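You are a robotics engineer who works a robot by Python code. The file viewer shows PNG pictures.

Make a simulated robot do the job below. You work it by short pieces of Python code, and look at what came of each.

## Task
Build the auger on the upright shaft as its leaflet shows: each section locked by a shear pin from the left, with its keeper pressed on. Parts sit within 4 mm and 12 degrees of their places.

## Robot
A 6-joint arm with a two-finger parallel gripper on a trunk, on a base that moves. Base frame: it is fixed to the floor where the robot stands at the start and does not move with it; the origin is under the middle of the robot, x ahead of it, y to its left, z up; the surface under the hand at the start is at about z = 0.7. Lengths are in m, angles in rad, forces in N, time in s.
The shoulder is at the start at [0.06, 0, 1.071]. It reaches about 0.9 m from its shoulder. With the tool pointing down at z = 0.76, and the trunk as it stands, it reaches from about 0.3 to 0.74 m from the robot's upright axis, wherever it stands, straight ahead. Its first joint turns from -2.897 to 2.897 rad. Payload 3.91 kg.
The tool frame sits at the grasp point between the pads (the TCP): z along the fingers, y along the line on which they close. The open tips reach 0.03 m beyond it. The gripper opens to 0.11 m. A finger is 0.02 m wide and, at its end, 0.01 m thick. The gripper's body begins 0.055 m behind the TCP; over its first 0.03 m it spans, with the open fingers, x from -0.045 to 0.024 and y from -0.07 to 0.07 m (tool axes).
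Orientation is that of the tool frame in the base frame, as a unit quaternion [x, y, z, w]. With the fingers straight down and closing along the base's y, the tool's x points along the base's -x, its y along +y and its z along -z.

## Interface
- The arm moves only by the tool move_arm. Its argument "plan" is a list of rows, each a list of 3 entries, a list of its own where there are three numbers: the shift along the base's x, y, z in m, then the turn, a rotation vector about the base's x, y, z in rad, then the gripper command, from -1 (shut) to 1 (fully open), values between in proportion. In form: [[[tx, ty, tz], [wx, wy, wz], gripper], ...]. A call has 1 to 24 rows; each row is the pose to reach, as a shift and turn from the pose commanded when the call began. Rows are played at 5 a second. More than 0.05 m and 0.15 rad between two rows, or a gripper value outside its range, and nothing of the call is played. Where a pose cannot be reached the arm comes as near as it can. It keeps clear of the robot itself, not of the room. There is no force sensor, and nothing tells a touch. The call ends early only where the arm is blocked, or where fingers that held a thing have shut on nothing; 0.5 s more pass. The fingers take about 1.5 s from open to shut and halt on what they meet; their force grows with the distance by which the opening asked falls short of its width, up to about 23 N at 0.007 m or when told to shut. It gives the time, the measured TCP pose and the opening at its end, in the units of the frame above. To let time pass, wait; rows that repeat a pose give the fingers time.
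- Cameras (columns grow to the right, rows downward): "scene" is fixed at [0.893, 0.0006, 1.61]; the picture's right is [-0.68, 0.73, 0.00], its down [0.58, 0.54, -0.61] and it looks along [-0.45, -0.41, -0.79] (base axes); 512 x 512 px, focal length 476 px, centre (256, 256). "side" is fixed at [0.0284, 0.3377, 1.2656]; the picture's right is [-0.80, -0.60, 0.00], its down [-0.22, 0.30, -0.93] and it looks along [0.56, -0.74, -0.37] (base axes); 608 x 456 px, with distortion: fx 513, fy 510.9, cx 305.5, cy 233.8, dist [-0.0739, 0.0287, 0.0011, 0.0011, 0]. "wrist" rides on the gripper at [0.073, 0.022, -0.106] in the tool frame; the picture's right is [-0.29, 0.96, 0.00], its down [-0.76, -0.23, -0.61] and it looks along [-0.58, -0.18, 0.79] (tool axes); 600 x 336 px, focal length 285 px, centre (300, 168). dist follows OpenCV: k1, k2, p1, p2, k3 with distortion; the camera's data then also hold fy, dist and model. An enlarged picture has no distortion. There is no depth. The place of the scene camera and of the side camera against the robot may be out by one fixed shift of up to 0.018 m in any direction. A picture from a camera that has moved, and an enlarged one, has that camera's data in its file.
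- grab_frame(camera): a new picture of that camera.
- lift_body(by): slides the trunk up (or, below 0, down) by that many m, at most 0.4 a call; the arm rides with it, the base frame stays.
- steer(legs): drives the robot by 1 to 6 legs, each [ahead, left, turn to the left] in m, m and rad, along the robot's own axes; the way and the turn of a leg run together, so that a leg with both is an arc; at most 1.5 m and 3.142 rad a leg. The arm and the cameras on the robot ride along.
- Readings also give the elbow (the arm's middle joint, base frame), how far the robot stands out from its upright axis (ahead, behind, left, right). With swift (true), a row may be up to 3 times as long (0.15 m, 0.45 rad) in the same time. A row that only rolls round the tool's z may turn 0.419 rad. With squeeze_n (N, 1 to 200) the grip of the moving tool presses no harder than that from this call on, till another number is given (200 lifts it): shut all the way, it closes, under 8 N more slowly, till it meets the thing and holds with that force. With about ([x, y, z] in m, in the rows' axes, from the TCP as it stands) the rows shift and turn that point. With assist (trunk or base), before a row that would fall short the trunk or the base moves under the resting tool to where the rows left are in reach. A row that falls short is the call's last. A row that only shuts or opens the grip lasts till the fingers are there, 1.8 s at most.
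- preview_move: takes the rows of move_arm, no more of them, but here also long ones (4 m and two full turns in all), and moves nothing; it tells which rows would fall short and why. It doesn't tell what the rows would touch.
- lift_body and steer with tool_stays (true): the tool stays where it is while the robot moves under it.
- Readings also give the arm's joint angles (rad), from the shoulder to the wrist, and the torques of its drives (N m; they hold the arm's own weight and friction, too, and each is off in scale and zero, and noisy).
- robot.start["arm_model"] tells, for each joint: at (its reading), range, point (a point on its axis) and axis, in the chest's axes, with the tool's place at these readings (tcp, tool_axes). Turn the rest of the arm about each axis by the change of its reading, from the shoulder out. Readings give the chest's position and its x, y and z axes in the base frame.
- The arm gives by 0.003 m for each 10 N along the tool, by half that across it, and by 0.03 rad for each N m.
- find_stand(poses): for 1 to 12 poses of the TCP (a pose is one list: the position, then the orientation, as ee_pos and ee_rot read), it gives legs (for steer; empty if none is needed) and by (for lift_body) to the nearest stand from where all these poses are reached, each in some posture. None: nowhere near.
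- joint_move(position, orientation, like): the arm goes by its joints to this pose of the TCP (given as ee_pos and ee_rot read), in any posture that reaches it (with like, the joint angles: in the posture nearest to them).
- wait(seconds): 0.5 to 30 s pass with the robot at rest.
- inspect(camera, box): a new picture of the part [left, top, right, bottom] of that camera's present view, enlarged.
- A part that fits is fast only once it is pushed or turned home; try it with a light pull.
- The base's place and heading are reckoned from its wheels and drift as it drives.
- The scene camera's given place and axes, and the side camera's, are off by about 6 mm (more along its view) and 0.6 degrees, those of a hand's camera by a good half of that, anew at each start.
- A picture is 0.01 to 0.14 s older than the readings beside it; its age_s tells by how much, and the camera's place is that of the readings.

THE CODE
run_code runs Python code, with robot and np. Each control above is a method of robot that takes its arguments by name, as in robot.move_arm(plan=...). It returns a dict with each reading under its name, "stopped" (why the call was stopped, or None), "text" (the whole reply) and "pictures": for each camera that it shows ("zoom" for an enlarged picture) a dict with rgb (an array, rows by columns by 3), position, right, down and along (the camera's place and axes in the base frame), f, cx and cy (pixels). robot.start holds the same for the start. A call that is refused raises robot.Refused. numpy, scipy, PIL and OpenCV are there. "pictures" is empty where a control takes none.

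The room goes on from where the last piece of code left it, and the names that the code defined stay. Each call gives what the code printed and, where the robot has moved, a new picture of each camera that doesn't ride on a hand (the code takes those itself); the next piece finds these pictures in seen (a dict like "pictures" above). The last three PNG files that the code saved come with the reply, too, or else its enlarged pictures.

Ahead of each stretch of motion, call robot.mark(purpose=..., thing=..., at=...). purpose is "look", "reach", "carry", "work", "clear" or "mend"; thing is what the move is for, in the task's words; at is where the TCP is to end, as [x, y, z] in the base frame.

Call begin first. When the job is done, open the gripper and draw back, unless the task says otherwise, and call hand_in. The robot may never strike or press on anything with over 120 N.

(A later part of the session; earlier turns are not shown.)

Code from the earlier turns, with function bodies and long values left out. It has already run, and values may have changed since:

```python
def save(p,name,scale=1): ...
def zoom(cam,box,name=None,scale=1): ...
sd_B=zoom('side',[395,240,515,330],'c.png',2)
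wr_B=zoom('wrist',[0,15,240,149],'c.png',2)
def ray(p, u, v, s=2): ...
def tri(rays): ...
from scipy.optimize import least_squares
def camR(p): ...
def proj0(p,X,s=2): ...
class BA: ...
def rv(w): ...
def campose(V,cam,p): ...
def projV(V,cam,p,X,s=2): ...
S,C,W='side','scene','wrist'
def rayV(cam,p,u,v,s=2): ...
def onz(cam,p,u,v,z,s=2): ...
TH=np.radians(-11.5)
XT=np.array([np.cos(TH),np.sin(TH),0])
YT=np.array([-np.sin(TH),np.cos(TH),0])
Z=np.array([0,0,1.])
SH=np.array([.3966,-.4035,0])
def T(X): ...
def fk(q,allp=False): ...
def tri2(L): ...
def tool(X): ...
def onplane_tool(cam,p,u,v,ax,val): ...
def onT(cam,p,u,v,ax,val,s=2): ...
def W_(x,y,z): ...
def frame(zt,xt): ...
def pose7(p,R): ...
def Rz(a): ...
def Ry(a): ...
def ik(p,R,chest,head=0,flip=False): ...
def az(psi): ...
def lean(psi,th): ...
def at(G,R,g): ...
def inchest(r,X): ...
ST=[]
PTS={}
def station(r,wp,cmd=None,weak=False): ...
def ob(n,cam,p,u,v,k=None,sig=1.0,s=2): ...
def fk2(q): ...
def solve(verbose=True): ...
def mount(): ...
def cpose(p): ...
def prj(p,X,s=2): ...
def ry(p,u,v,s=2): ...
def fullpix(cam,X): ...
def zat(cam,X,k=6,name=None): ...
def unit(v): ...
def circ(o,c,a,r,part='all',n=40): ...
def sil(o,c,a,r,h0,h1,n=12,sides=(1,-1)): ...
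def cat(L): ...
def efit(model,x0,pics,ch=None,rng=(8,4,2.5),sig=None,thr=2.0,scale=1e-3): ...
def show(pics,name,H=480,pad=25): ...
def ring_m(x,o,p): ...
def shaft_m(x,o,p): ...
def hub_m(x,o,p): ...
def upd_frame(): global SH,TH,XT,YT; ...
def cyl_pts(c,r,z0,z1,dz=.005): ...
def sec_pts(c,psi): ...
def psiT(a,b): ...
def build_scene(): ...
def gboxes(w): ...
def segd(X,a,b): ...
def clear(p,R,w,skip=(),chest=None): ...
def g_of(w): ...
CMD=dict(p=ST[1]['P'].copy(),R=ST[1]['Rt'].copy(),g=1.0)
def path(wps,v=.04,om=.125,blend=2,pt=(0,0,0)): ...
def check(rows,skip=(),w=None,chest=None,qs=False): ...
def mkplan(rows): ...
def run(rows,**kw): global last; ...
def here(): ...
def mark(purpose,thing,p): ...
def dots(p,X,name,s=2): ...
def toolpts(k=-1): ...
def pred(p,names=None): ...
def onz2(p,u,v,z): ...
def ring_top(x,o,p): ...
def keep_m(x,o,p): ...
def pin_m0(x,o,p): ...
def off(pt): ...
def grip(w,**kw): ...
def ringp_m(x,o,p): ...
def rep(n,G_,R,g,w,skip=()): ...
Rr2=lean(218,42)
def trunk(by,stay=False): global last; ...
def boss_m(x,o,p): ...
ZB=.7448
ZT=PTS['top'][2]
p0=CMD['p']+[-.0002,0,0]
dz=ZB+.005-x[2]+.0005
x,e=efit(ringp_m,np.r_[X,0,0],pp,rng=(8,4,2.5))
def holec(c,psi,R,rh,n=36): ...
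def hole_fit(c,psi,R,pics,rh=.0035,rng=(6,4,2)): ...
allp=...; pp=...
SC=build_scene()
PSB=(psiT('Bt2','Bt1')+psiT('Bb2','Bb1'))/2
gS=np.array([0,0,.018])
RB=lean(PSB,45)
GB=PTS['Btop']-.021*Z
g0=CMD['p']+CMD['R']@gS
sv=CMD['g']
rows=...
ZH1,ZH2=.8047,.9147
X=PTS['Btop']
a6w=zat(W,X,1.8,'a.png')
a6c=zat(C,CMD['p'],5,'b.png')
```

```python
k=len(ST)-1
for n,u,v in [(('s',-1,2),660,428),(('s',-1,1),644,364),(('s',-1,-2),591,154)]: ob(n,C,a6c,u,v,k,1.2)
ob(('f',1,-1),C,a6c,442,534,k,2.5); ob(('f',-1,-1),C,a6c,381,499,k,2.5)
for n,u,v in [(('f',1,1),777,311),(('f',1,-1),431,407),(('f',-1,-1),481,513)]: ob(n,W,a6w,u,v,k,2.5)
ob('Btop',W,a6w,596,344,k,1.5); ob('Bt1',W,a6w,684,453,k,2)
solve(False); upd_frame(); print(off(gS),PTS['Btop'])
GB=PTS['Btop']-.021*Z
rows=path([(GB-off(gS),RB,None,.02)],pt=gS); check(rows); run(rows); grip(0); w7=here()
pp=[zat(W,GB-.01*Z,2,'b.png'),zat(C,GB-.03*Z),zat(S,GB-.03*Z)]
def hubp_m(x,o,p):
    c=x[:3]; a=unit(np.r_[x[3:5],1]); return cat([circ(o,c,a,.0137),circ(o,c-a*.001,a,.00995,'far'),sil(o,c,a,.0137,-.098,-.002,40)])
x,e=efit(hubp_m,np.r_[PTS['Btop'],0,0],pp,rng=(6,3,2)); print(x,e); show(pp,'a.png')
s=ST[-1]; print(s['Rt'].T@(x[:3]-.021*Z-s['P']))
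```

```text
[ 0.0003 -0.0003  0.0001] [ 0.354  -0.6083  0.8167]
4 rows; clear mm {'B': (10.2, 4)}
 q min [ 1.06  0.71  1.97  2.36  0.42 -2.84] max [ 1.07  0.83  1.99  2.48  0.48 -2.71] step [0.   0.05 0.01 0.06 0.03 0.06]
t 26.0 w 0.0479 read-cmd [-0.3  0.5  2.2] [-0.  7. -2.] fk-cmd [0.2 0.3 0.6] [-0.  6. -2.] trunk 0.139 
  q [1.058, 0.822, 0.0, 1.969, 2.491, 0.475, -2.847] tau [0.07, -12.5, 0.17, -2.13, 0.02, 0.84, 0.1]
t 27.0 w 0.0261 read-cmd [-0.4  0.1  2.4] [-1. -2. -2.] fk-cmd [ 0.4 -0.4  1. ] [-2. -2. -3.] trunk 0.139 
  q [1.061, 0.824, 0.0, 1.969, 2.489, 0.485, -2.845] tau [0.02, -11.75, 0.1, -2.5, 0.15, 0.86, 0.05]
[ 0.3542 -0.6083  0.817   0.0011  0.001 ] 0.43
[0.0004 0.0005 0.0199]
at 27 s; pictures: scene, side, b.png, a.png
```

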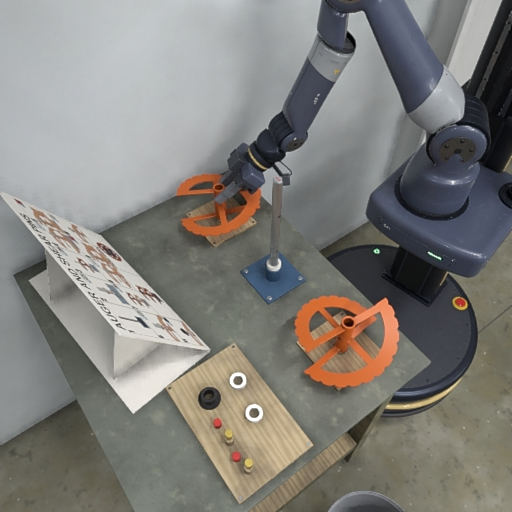

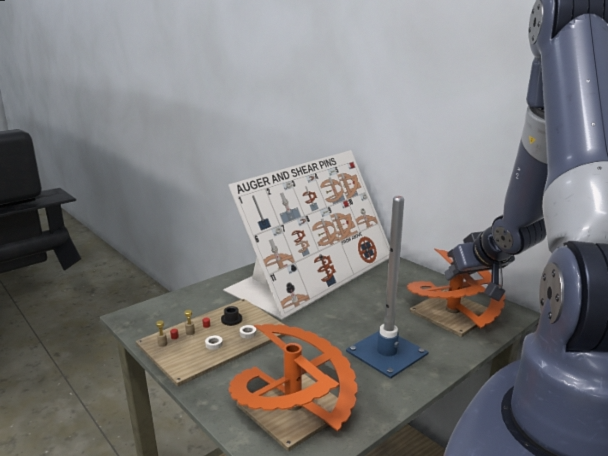

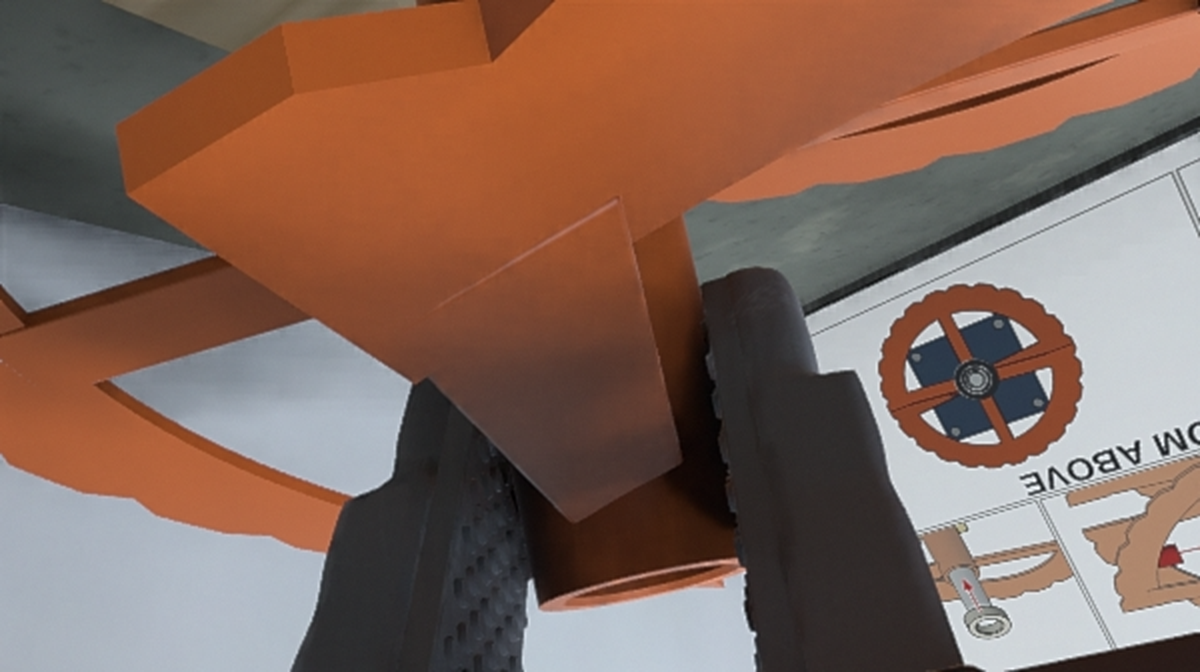

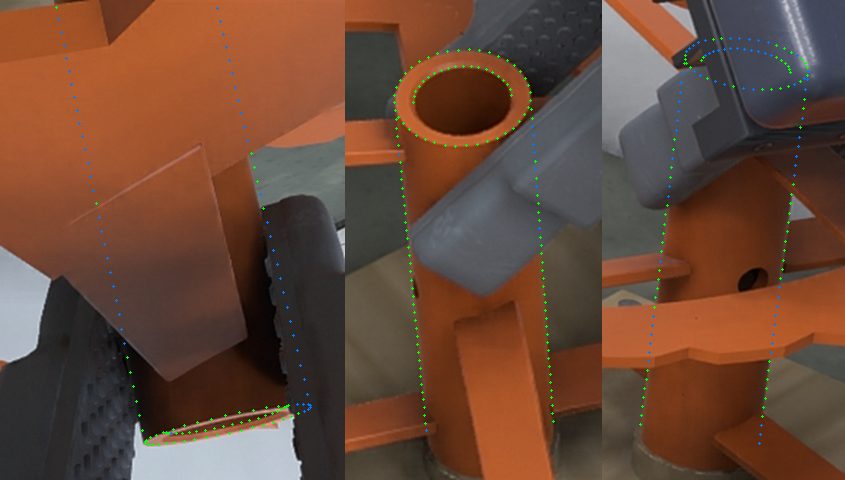

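```python
hS=np.array([.0003,0,.0193]); s=ST[-1]
HELD=(SC.pop('B')-CMD['p'])@CMD['R']
from scipy.spatial import cKDTree
def check_held(rows,H,skip=()):
    out={}
    for n,X in SC.items():
        if n in skip: continue
        t=cKDTree(X); d=[t.query(p+H@R.T)[0].min() for p,R,g in rows]; out[n]=(round(1000*min(d),1),int(np.argmin(d))+1)
    out['wall']=(round(1000*min(((p+H@R.T-SH)@YT).min()+.365 for p,R,g in rows)),0)
    print(' held',{n:(float(v[0]),v[1]) for n,v in out.items() if v[0]<50})
RS=lean(90,45); g0=CMD['p']+CMD['R']@hS
rows=path([(g0+.10*Z,RB,None,.018),(W_(-.01,-.205,1.0),lean(150,45),None,.033),(W_(-.005,-.15,1.125),lean(128,45),None),(W_(0,-.02,1.118),lean(94,45),None),(W_(0,0,ZT+.079+.014),RS,None,.02)],om=.11,pt=hS)
check(rows,w=.026); check_held(rows,HELD)
pv=robot.preview_move(plan=mkplan(rows[-24:]))['text']; print(pv)
```

```text
21 rows; clear mm {}
 q min [ 0.06 -0.01  1.61 -0.8   0.26 -2.83] max [1.06 0.81 1.98 2.47 1.49 1.85] step [0.12 0.09 0.06 0.51 0.17 0.62]
 held {'shaft': (15.6, 21), 'wall': (46.0, 0)}
every row is in reach
at 27 s; pictures: scene, side
```

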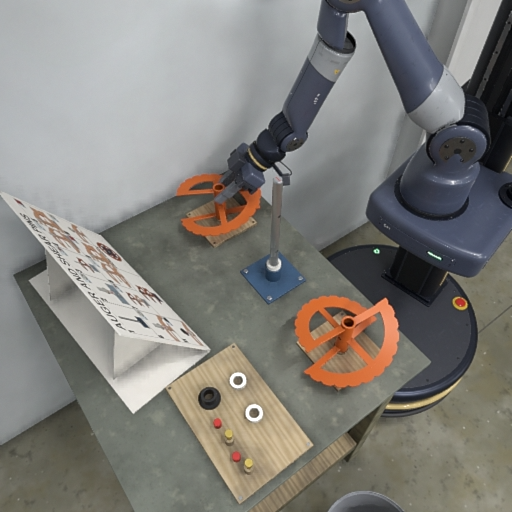

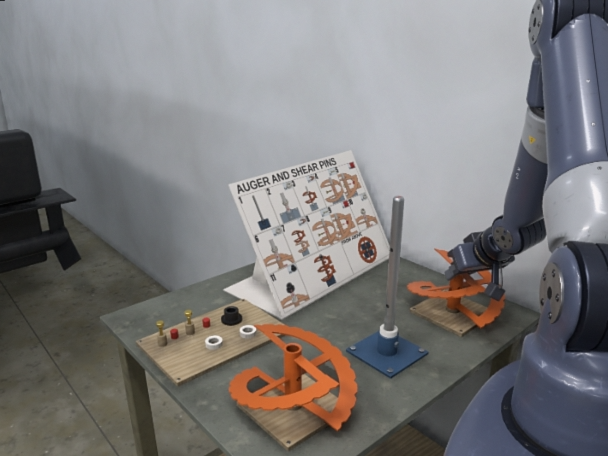

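```python
rows=path([(g0+.10*Z,RB,None,.018),(W_(-.003,-.21,1.05),RB,None,.03),(W_(0,-.175,1.13),lean(139,45),None,.033),(W_(0,-.02,1.122),lean(94,45),None,.033),(W_(0,0,ZT+.079+.014),RS,None,.02)],om=.105,pt=hS)
check(rows,w=.026); check_held(rows,HELD)
mark('carry','first auger section onto the shaft',at(W_(0,0,ZH1+.029),RS,hS))
run(rows); w8=here(); s=ST[-1]
X=s['P']+s['Rt']@hS+.021*Z
pp=[zat(C,X-.06*Z),zat(S,X-.06*Z,5)]
x,e=efit(hubp_m,np.r_[X,0,0],pp,rng=(10,5,3,2)); print(x,e); show(pp,'a.png',560,50)
a=unit(np.r_[x[3:5],1]); print('top rel',1000*(x[:3]-PTS['top']),'bottom rel',1000*(x[:3]-.1*a-PTS['top']),'off',off(hS))
a8c=zat(C,X-.05*Z,2.8,'b.png'); a8s=zat(S,X-.05*Z,3.5,'c.png')
def tipsP(c,psi): return np.array([c+.101*az(psi+o)+z*Z for o in(0,180) for z in(.0435,-.041)])
for p in (a8c,a8s): print(prj(p,tipsP(x[:3]-.05*a,90)).round(0).tolist())
```

```text
25 rows; clear mm {}
 q min [ 0.06 -0.02  1.61 -0.8   0.29 -2.83] max [1.06 0.81 1.98 2.47 1.49 1.85] step [0.11 0.07 0.04 0.3  0.13 0.39]
 held {'shaft': (15.6, 25), 'wall': (46.0, 0)}
t 33.3 w 0.0261 read-cmd [-1.2  0.   1.1] [4. 0. 2.] fk-cmd [-0.6 -0.6  0.1] [ 5. -0.  1.] trunk 0.139 
  q [0.063, 0.213, 0.0, 1.609, -0.773, 1.492, 1.848] tau [-0.15, -9.49, -0.04, -8.54, -1.31, 0.54, -0.02]
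[ 0.3962 -0.3975  1.1248  0.0005 -0.0024] 0.52
top rel [ -0.7534   0.4624 117.1935] bottom rel [-0.8069  0.7015 17.1938] off [-0.0016  0.0002  0.0011]
[[747.0, 581.0], [714.0, 799.0], [314.0, 221.0], [318.0, 442.0]]
[[310.0, 319.0], [294.0, 705.0], [875.0, 208.0], [841.0, 544.0]]
at 33 s; pictures: scene, side, a.png, b.png, c.png
```

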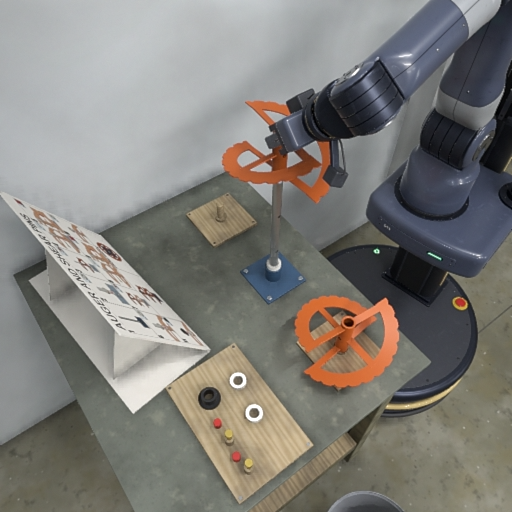

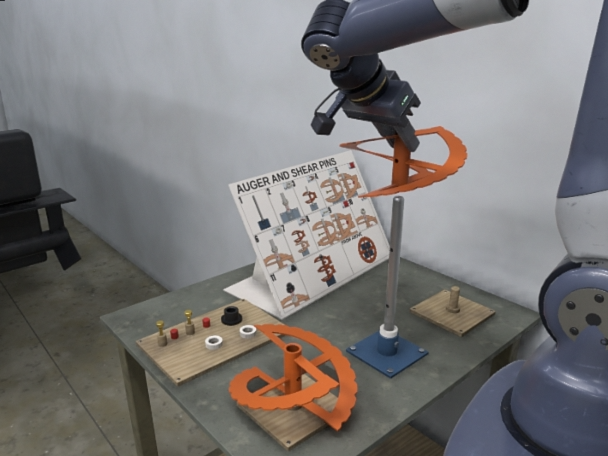

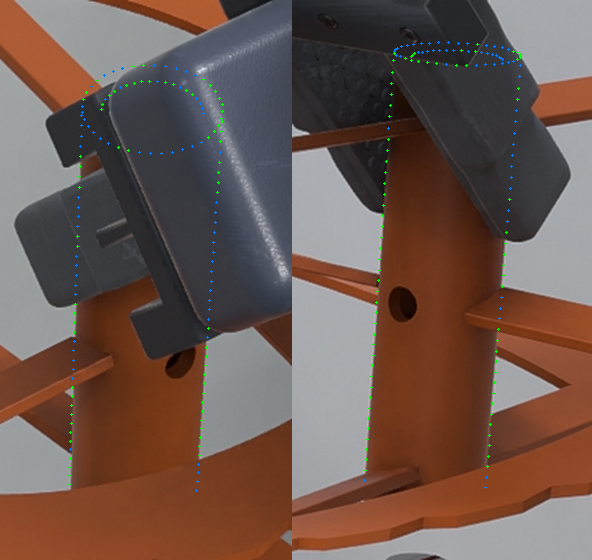

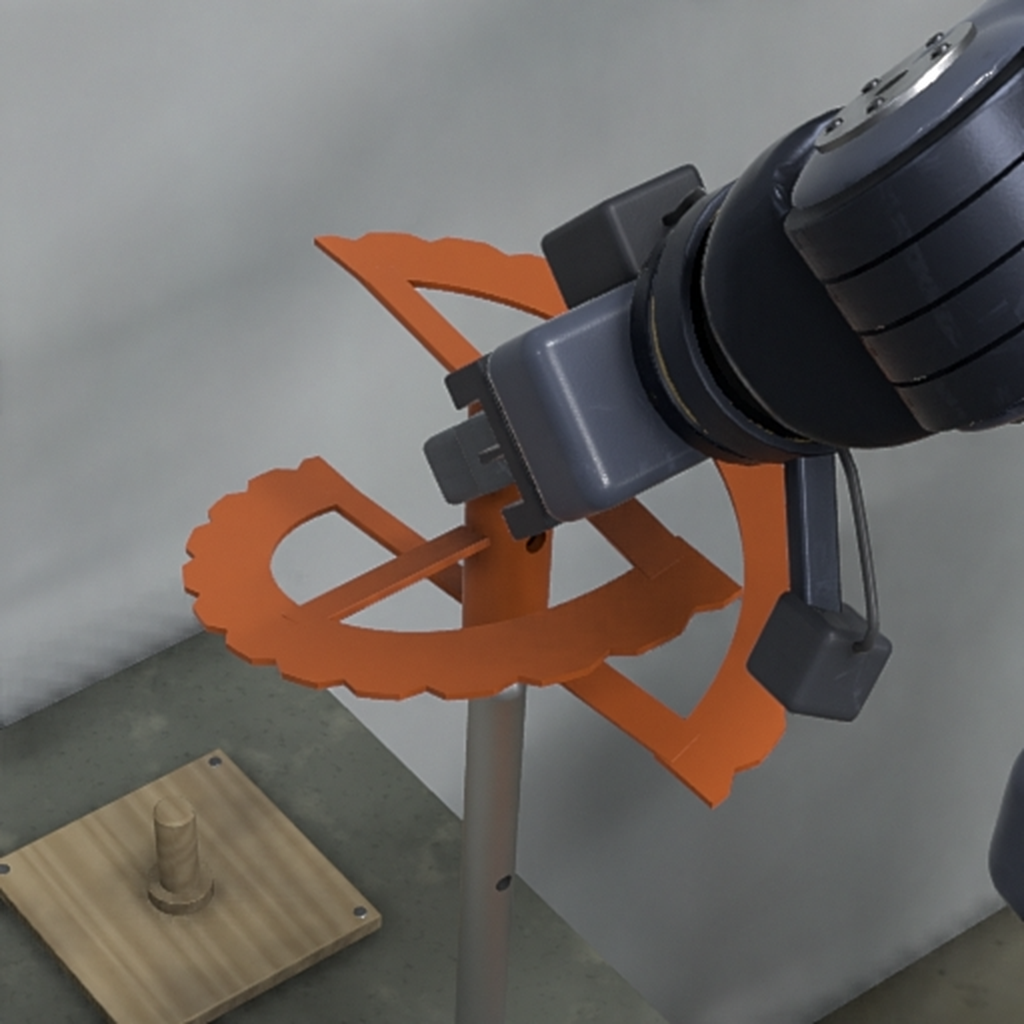

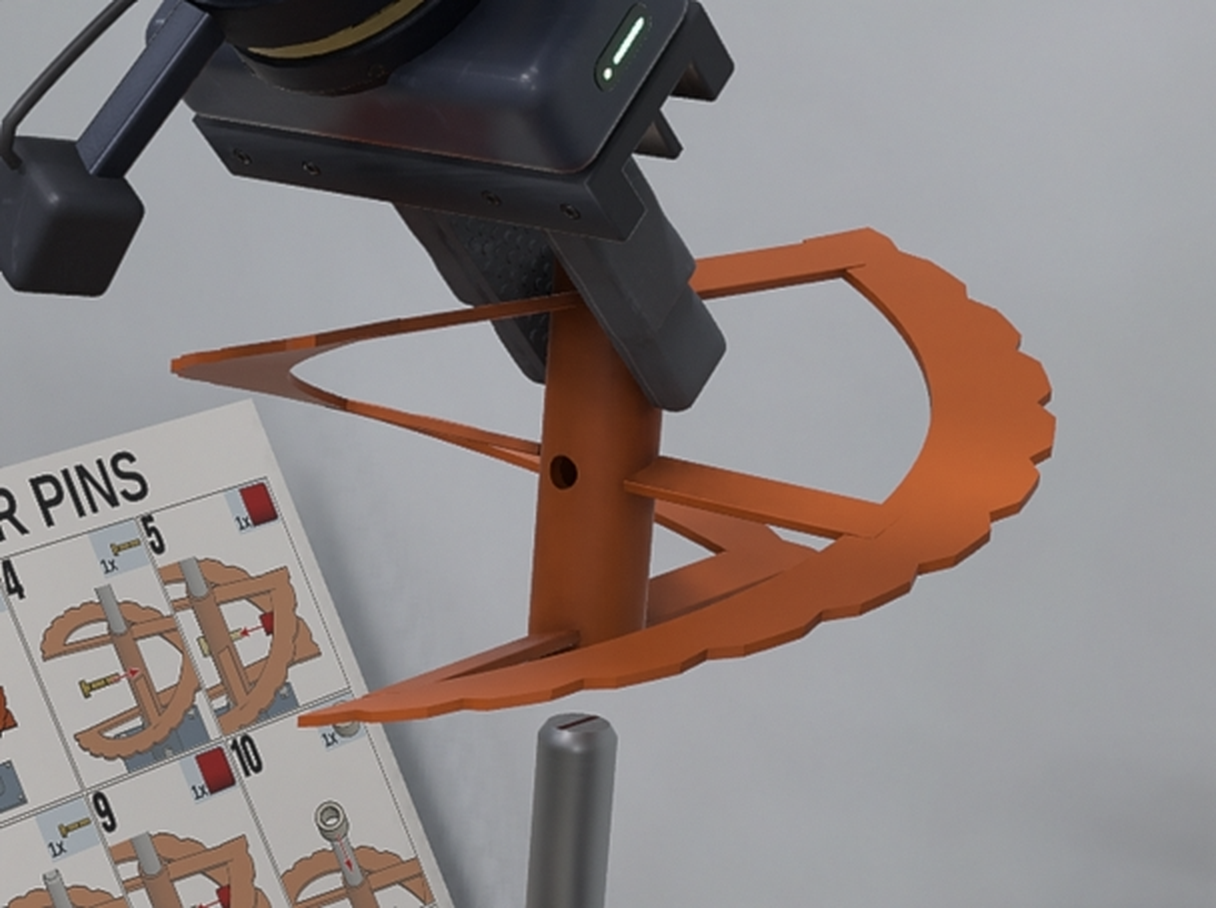

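```python
def secR(x): return rv([x[3],x[4],0])@Rz(TH+np.pi/2+x[5])
cA=PTS['Atop']-.05*Z
print([ (round(float(np.hypot(*(PTS[n]-cA)[:2])),4),round(float(PTS[n][2]-cA[2]),4)) for n in ('At1','At2','Ab1','Ab2')])
TR=np.mean([np.hypot(*(PTS[n]-cA)[:2]) for n in ('At1','At2','Ab1','Ab2')]); TZ1=(PTS['At1'][2]+PTS['At2'][2])/2-cA[2]; TZ0=(PTS['Ab1'][2]+PTS['Ab2'][2])/2-cA[2]
TIP=np.array([[TR,0,TZ1],[TR,0,TZ0],[-TR,0,TZ1],[-TR,0,TZ0]])
def sec_pnp(c,L):
    f=lambda x: np.concatenate([prj(p,x[:3]+secR(x)@TIP[i])[0]-[u,v] for p,i,u,v in L])
    o=least_squares(f,np.r_[c,0,0,0],x_scale=1e-3); return o.x,o.fun.round(1)
xs,e=sec_pnp(X-.05*Z,[(a8c,0,743,590),(a8c,1,714,804),(a8c,2,314,239),(a8c,3,317,456),(a8s,1,298,718),(a8s,2,868,229)])
print(T(xs[:3]),xs[3:],e)
def sec_m(x,o,p):
    c=x[:3]; R=secR(x); a=R[:,2]; psi=90+np.degrees(x[5])
    return cat([sil(o,c,a,.0137,-.04,.012,30),holec(c,psi+(0 if (o-c)@YT>0 else 180),.0137,.0039)])
x,e=efit(sec_m,xs,pp,rng=(4,3,2)); print(T(x[:3]),x[3:],e); show(pp,'a.png',480,30)
print('bottom',T(x[:3]-.05*secR(x)[:,2]),T(xs[:3]-.05*secR(xs)[:,2]),ZT)
check([(at(W_(0,0,z),RS,hS),RS,g_of(.045)) for z in np.linspace(1.1,ZH1+.029,14)])
```

```text
[(0.0999, 0.0434), (0.0999, 0.0437), (0.1, -0.0404), (0.1, -0.041)]
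[-0.0007  0.0005  1.0704] [0.0067 0.0004 0.007 ] [ 0.  -2.1 -1.2  0.5 -0.6 -0.9  1.8  1.  -0.3  1.5 -0.7 -0.6]
[-0.0008  0.0004  1.0711] [ 0.0032 -0.0004 -0.0003] 0.33
bottom [-0.0009  0.0005  1.0211] [-0.0007  0.0008  1.0204] 1.007516567520283
14 rows; clear mm {'shaft': (11.8, 14)}
 q min [ 0.06  0.22  1.61 -1.01  0.98  1.86] max [ 0.06  0.74  1.88 -0.78  1.49  2.5 ] step [0.   0.06 0.04 0.03 0.04 0.06]
at 33 s; pictures: a.png
```

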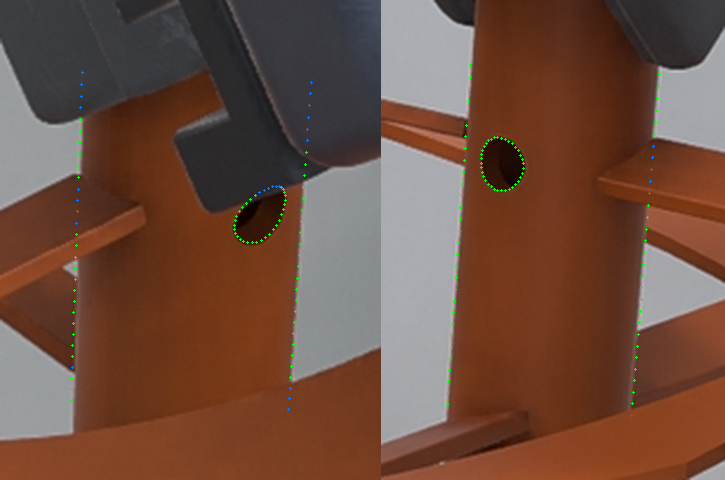

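```python
g0=CMD['p']+CMD['R']@hS+.0008*XT-.0004*YT; RS2=rv([-.004,0,0])@RS; dz=ZH1-1.071
rows=path([(g0-.006*Z,RS2,None,.006),(g0-.03*Z,RS2,None,.008),(g0+(dz+.012)*Z,RS2,None,.015),(g0+dz*Z,RS2,None,.007)],pt=hS); check(rows,w=.026)
run(rows); w9=here()
X=W_(0,0,ZH1); pp=[zat(C,X),zat(S,X)]
x,e=efit(sec_m,np.r_[X,0,0,0],pp,rng=(6,3,2),sig=[.001]*3+[.005,.005,.1]); print(T(x[:3]),x[3:],e); show(pp,'a.png',520,30)
a9c=zat(C,X,3.5,'b.png'); a9s=zat(S,X,3.8,'c.png')
for p in (a9c,a9s): print(prj(p,X+TIP@secR(np.zeros(6)).T).round(0).tolist())
```

```text
23 rows; clear mm {'shaft': (3.0, 12)}
 q min [ 0.06  0.22  1.61 -1.01  0.98  1.86] max [ 0.06  0.75  1.87 -0.78  1.49  2.5 ] step [0.   0.04 0.02 0.02 0.03 0.04]
t 38.2 w 0.0261 read-cmd [-0.7  0.5  2.3] [-0.  2. -0.] fk-cmd [-0.1 -0.1  1.1] [0. 0. 3.] trunk 0.139 
  q [0.059, 0.742, 0.0, 1.874, -1.009, 0.979, 2.501] tau [-0.26, -13.24, 0.01, -3.91, -0.68, 1.69, 0.0]
[-0.0004  0.0003  0.8074] [-0.0136 -0.0117 -0.0055] 0.26
[[737.0, 641.0], [713.0, 806.0], [322.0, 218.0], [326.0, 394.0]]
[[319.0, 433.0], [306.0, 756.0], [869.0, 169.0], [839.0, 462.0]]
at 38 s; pictures: scene, side, a.png, b.png, c.png
```

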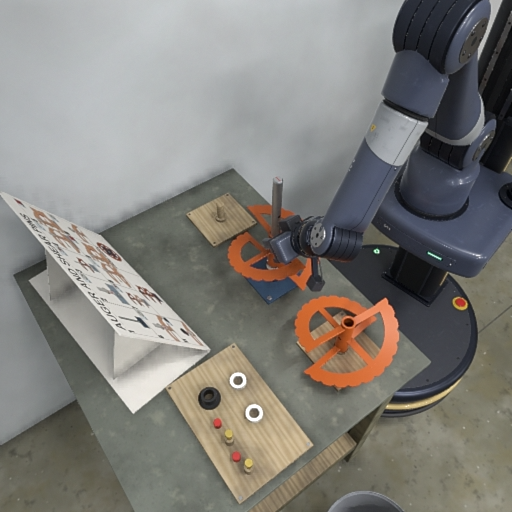

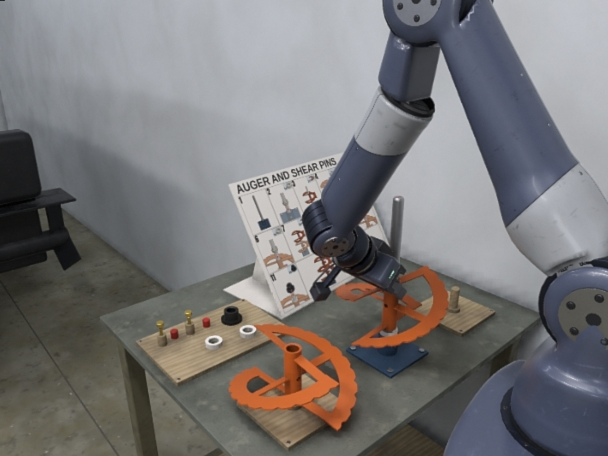

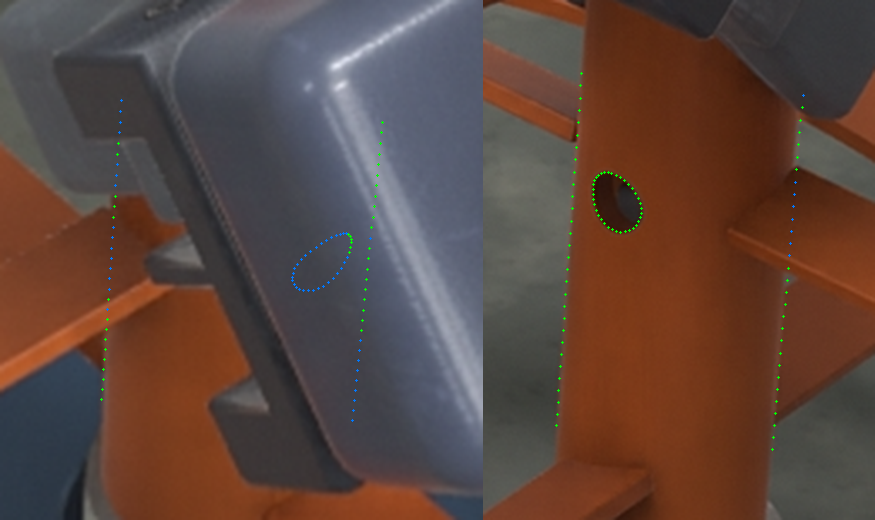

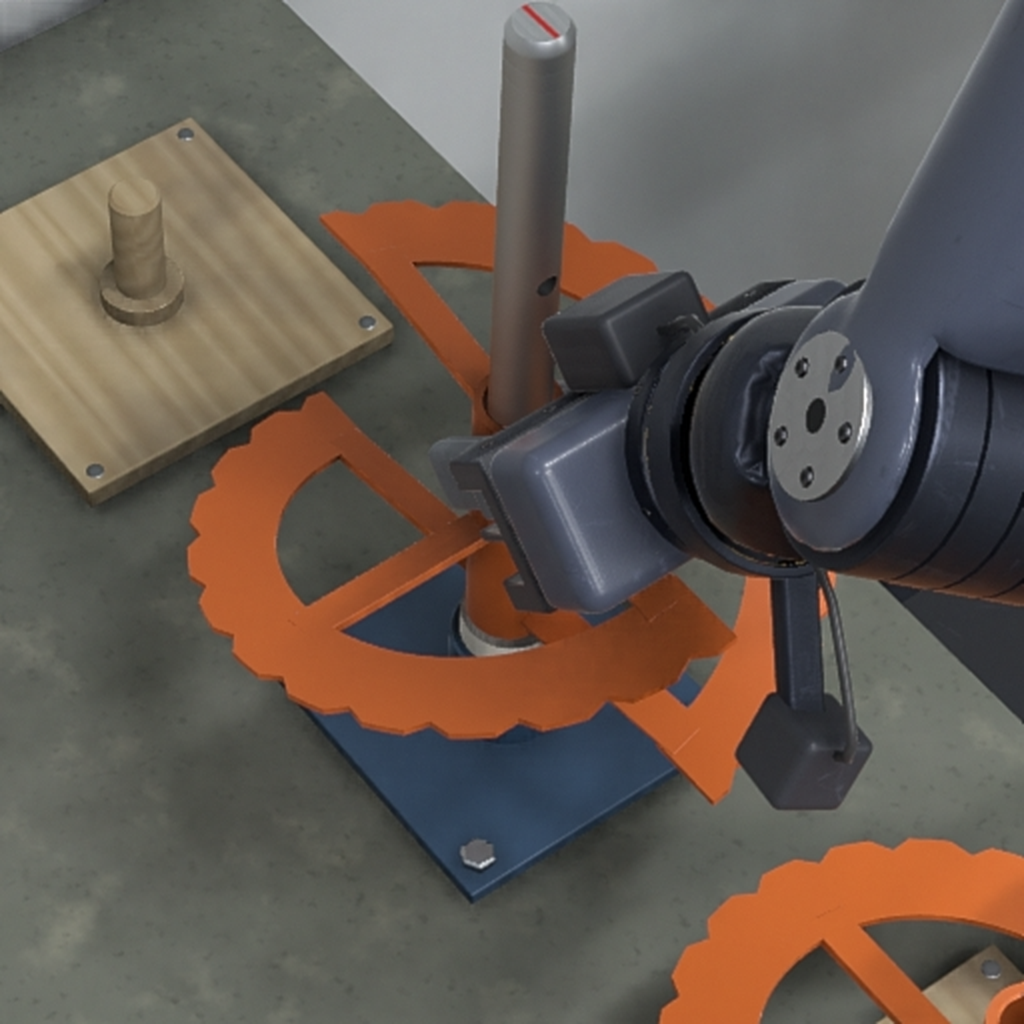

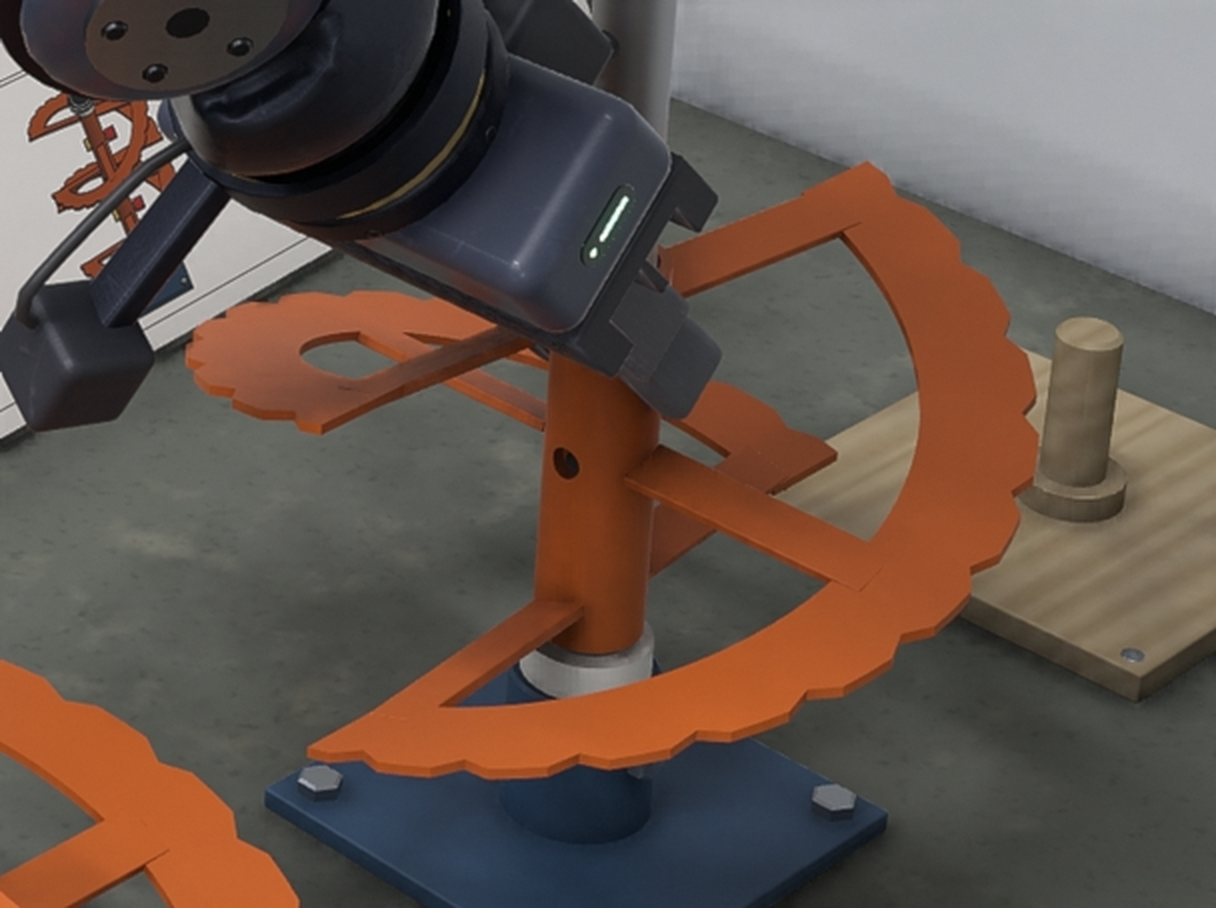

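```python
xs,e=sec_pnp(X,[(a9c,0,737,634),(a9c,1,714,800),(a9c,2,320,214),(a9c,3,325,391),(a9s,0,319,425),(a9s,1,307,749),(a9s,2,867,161),(a9s,3,837,453)])
print(T(xs[:3]),xs[3:],e)
g0=CMD['p']+CMD['R']@hS
RS3=Rz(-xs[5])@CMD['R']
mark('work','seat the first auger section on the spacer',CMD['p']-.0027*Z)
run(path([(g0-(xs[2]-ZH1+.0005)*Z,RS3,None,.004)],pt=hS,blend=1)); w10=here()
pp=[zat(S,X,6,'a.png')]; print(hole_fit(X,90,.0137,pp,.0039))
```

```text
[0.0002 0.     0.8069] [0.001  0.0024 0.0052] [ 0.8  1.7  0.3  1.  -0.   0.5 -1.  -0.1  1.1 -1.1 -0.  -0.3 -0.  -0.4  1.   0.4]
t 39.0 w 0.0261 read-cmd [-0.5 -0.7  3. ] [ 0.  2. -3.] fk-cmd [-0.   0.2  2. ] [ 0.  1. -2.] trunk 0.139 
  q [0.059, 0.749, 0.0, 1.868, -1.002, 0.983, 2.505] tau [-0.57, -12.31, 0.22, -4.36, -0.78, 0.93, 0.04]
(array([88.8462,  0.8047,  3.9696]), 0.09)
at 39 s; pictures: scene, side, a.png
```

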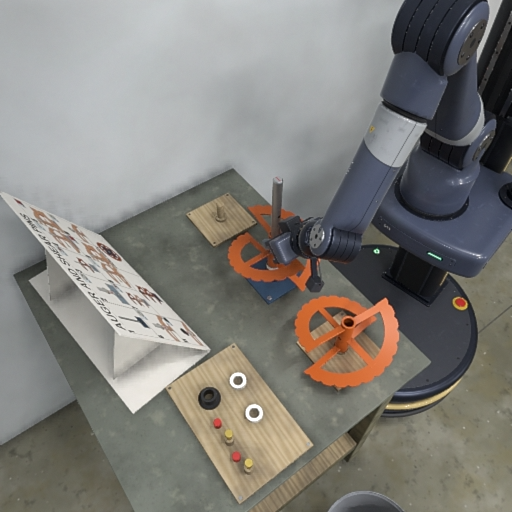

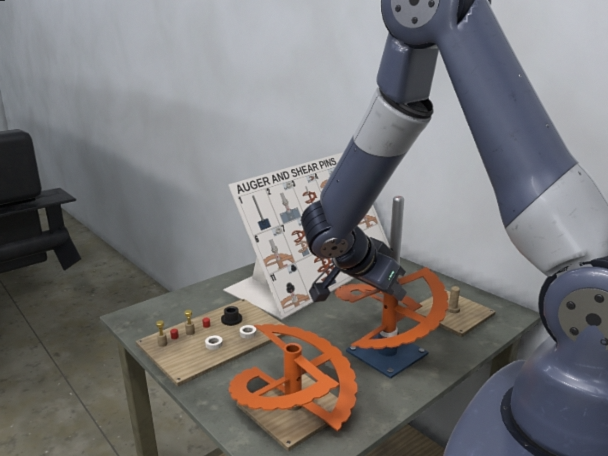

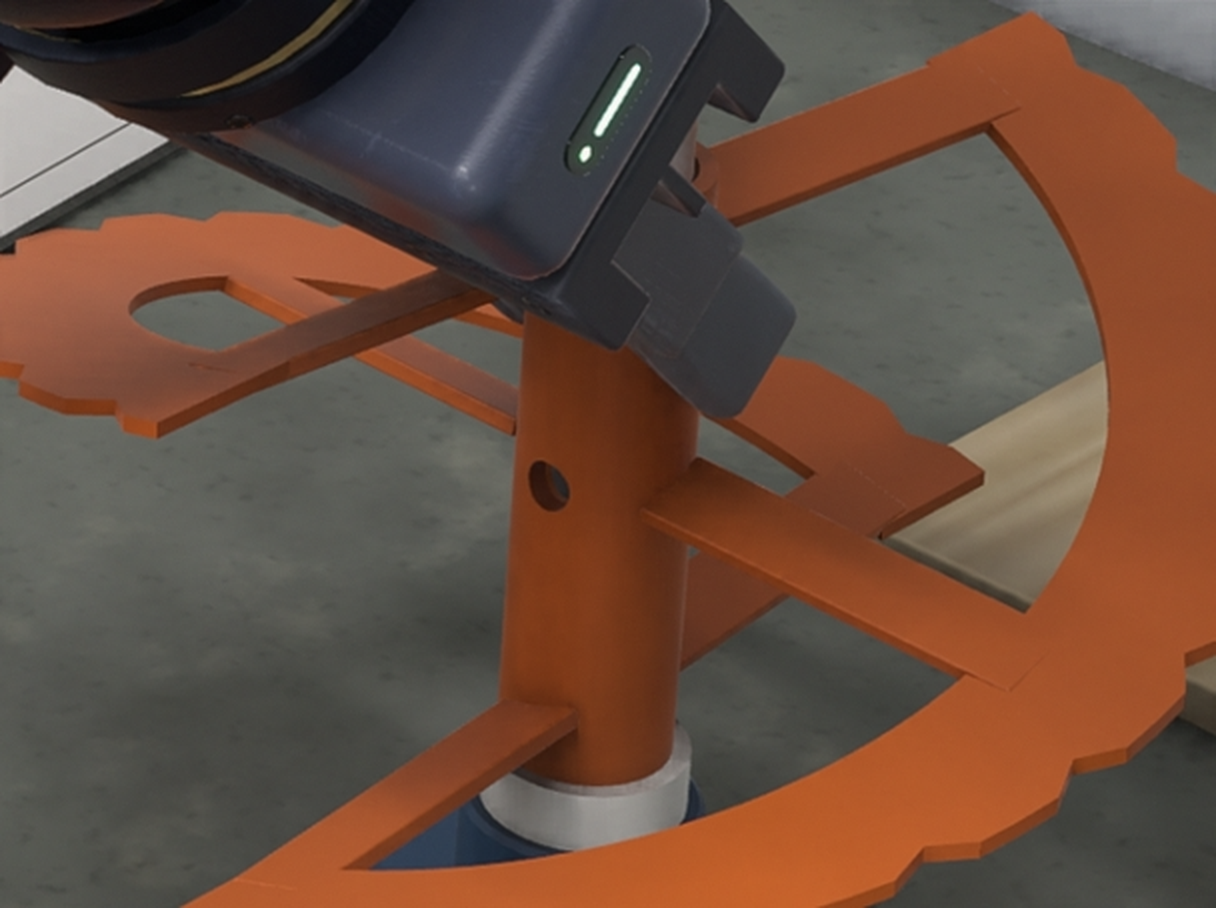

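```python
SC['S1']=sec_pts(W_(0,0,ZH1),90); SC['pegB']=cyl_pts(PTS['Btop'],.01,.708,.762)
print('peg top',onz2(a9s,1089,330,.758),PTS['Btop'])
mark('clear','first auger section',CMD['p']); grip(.044)
gP=np.array([0,0,.0225]); RP=lean(180,0); GP=PTS['p2']
g0=CMD['p']+CMD['R']@gP
rows=path([(g0+.035*YT+.055*Z,CMD['R'],None,.025),(W_(.10,.16,.93),lean(120,28),g_of(.04)),(GP+.08*Z,RP,g_of(.032)),(GP+.022*Z,RP,None,.025)],pt=gP); check(rows)
mark('reach','first shear pin',at(GP,RP,gP))
run(rows); w11=here()
def pin_m(x,o,p,L=.024):
    c=x[:3]; a=unit(np.r_[x[3:5],1]); Ls=[circ(o,c-a*x[5],a,.007,'near'),sil(o,c,a,.007,-.0065,-.0012,6),circ(o,c,a,.0062,'far')]
    if p['cam']!=C: Ls.append(sil(o,c,a,.003,-L,-.015,12))
    return cat(Ls)
pp=[zat(W,GP-.012*Z,5,'b.png'),zat(S,GP-.01*Z)]
x,e=efit(pin_m,np.r_[GP,0,0,.007],pp,rng=(8,5,3,2)); print(GP,x,e,off(gP)); show(pp,'a.png')
a11w=zat(W,GP-.03*YT-.03*Z,2,'c.png'); pred(a11w)
```

```text
peg top [ 0.3568 -0.6154  0.758 ] [ 0.354  -0.6083  0.8167]
t 39.8 w 0.0438 read-cmd [-0.8  0.7  0.8] [-3.  2. -3.] fk-cmd [-0.6 -0.5  0.2] [ 1.  2. -4.] trunk 0.139 
  q [0.061, 0.754, 0.0, 1.868, -1.004, 0.981, 2.508] tau [-0.48, -11.42, 0.35, -2.66, -0.27, 0.83, 0.09]
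21 rows; clear mm {'shaft': (12.0, 1), 'k2': (47.9, 21), 'p1': (29.8, 21), 'p2': (16.6, 21), 'holders': (38.1, 21), 'S1': (7.7, 1)}
 q min [-0.14  0.55  0.29 -0.99  0.98  0.3 ] max [0.05 1.43 1.87 0.   1.46 2.5 ] step [0.04 0.12 0.22 0.07 0.12 0.17]
t 44.7 w 0.0319 read-cmd [-2.1  0.   0.8] [-4.  2. -1.] fk-cmd [-2.1 -0.3  2.6] [-3. -1. -1.] trunk 0.139 
  q [-0.098, 1.417, 0.0, 0.323, -0.003, 1.401, 0.307] tau [-0.24, -20.15, 0.16, -7.02, 0.03, 0.06, 0.07]
[ 0.7422 -0.1522  0.7577] [ 0.7433 -0.1523  0.758   0.0772 -0.0307  0.0078] 0.35 [-0.0022 -0.0001  0.0017]
wrist {'k1': (254, 434), 'k2': (620, 360), 'p1': (392, 478), 'p2': (774, 374), 'n1': (971, 392), ('f', 1, 1): (877, 316), ('f', 1, -1): (617, 389), ('f', -1, 1): (911, 447), ('f', -1, -1): (668, 510)}
at 45 s; pictures: scene, side, b.png, a.png, c.png
```

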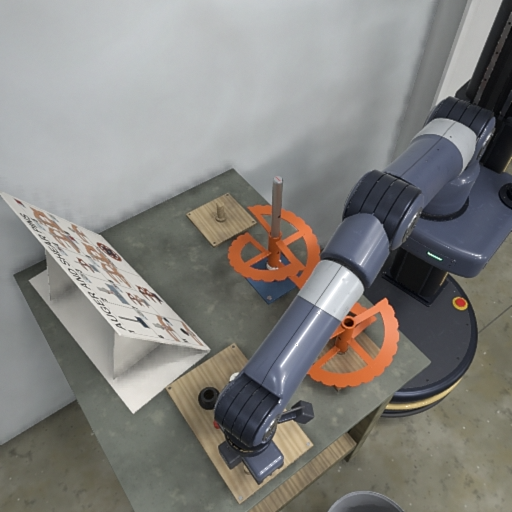

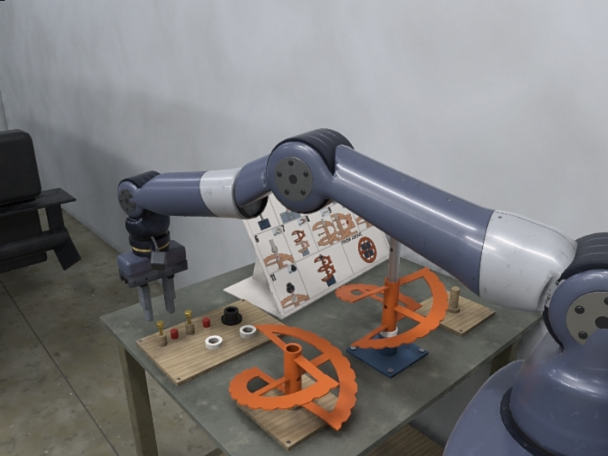

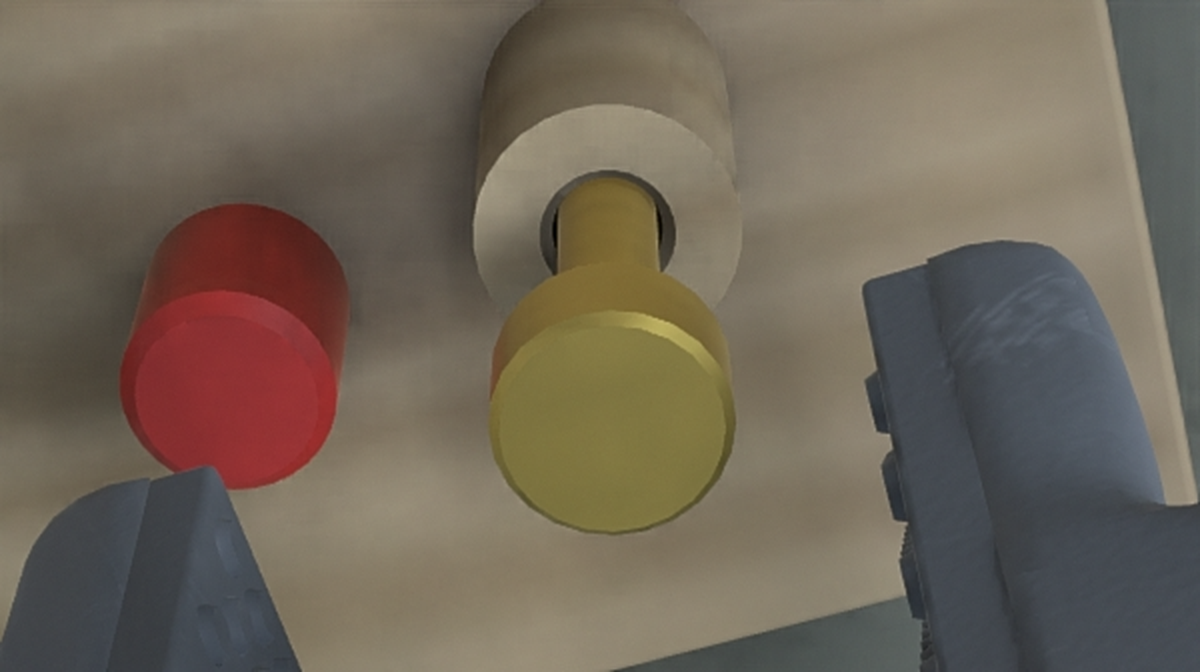

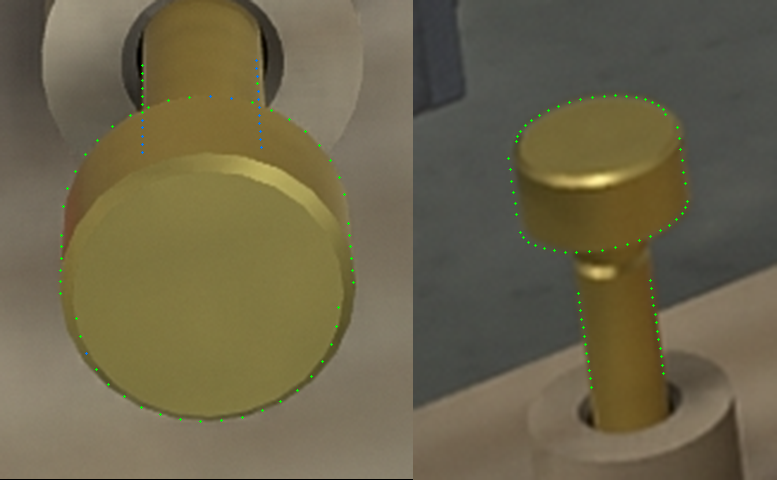

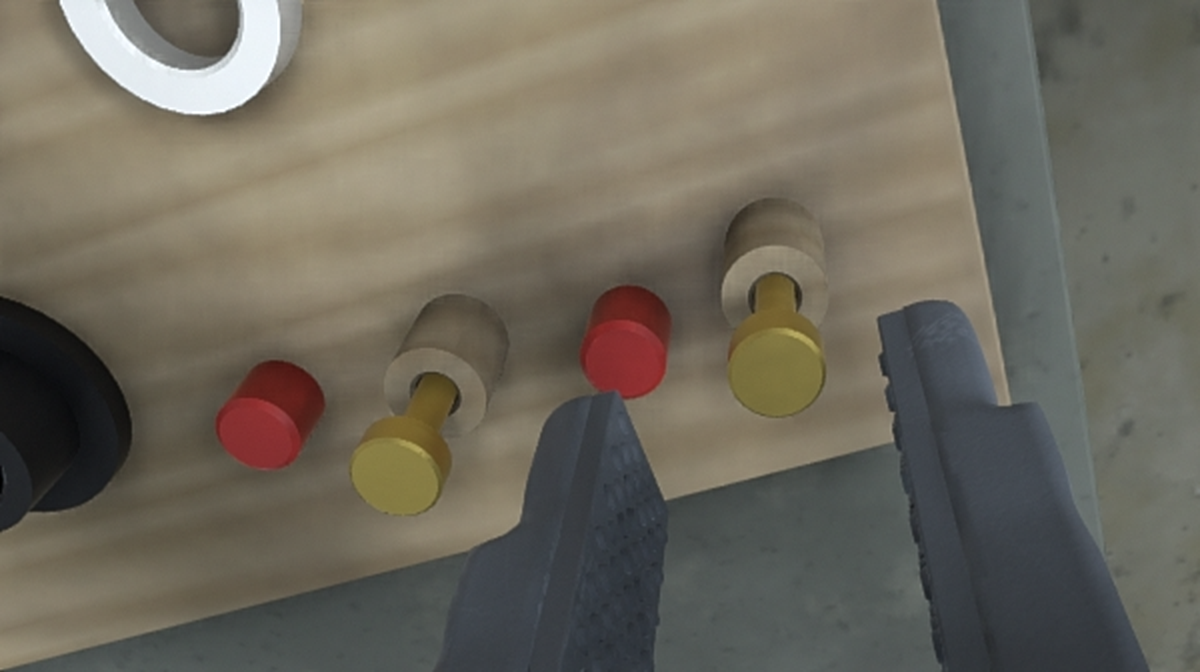

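```python
k=len(ST)-1
for n,u,v in [('k1',257,431),('k2',623,361),('p1',395,477),('p2',777,373)]: ob(n,W,a11w,u,v,k,1.5)
import time; t0=time.time(); solve(False); upd_frame(); print(time.time()-t0)
GP=PTS['p2']; x,e=efit(pin_m,np.r_[GP,0,0,.007],pp,rng=(4,3,2)); print(GP,x,e,off(gP))
rows=path([(GP-off(gP),RP,None,.012)],pt=gP); check(rows); run(rows); grip(0); w12=here()
pp=[zat(W,GP-.008*Z,5,'b.png'),zat(S,GP-.005*Z,6,'c.png')]
x,e=efit(pin_m,np.r_[GP,0,0,.007],pp,rng=(8,5,3,2)); s=ST[-1]; print(x,e,s['Rt'].T@(x[:3]-s['P']))
```

```text
0.22324204444885254
[ 0.7423 -0.1521  0.7577] [ 0.7433 -0.1527  0.7578  0.0653 -0.0422  0.0078] 0.31 [-0.0023 -0.0003  0.0018]
4 rows; clear mm {'k2': (24.0, 4), 'p1': (26.5, 2), 'p2': (7.4, 4), 'holders': (14.9, 4), 'table': (44.4, 4)}
 q min [-0.1   1.44  0.26 -0.    1.4   0.31] max [-0.1   1.49  0.29  0.    1.41  0.31] step [0.   0.02 0.01 0.   0.01 0.  ]
t 45.8 w 0.0319 read-cmd [-1.1 -0.4  2.1] [-4.  4. -1.] fk-cmd [-0.8 -0.3  1.3] [-3.  2. -1.] trunk 0.139 
  q [-0.098, 1.482, 0.0, 0.264, -0.003, 1.398, 0.307] tau [0.01, -20.75, 0.03, -6.99, 0.02, 0.02, 0.01]
t 46.6 w 0.0129 read-cmd [-1.5 -0.2  2.6] [-0. -0. -1.] fk-cmd [ 0.  -1.4  3.5] [-2. -4. -1.] trunk 0.139 
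  q [-0.096, 1.475, 0.0, 0.272, -0.002, 1.391, 0.305] tau [0.09, -19.12, 0.12, -6.1, 0.0, 0.05, 0.04]
[ 0.7422 -0.1518  0.7585  0.0442 -0.0332  0.0076] 0.4 [ 0.0014 -0.      0.0223]
at 47 s; pictures: scene, side, b.png, c.png
```

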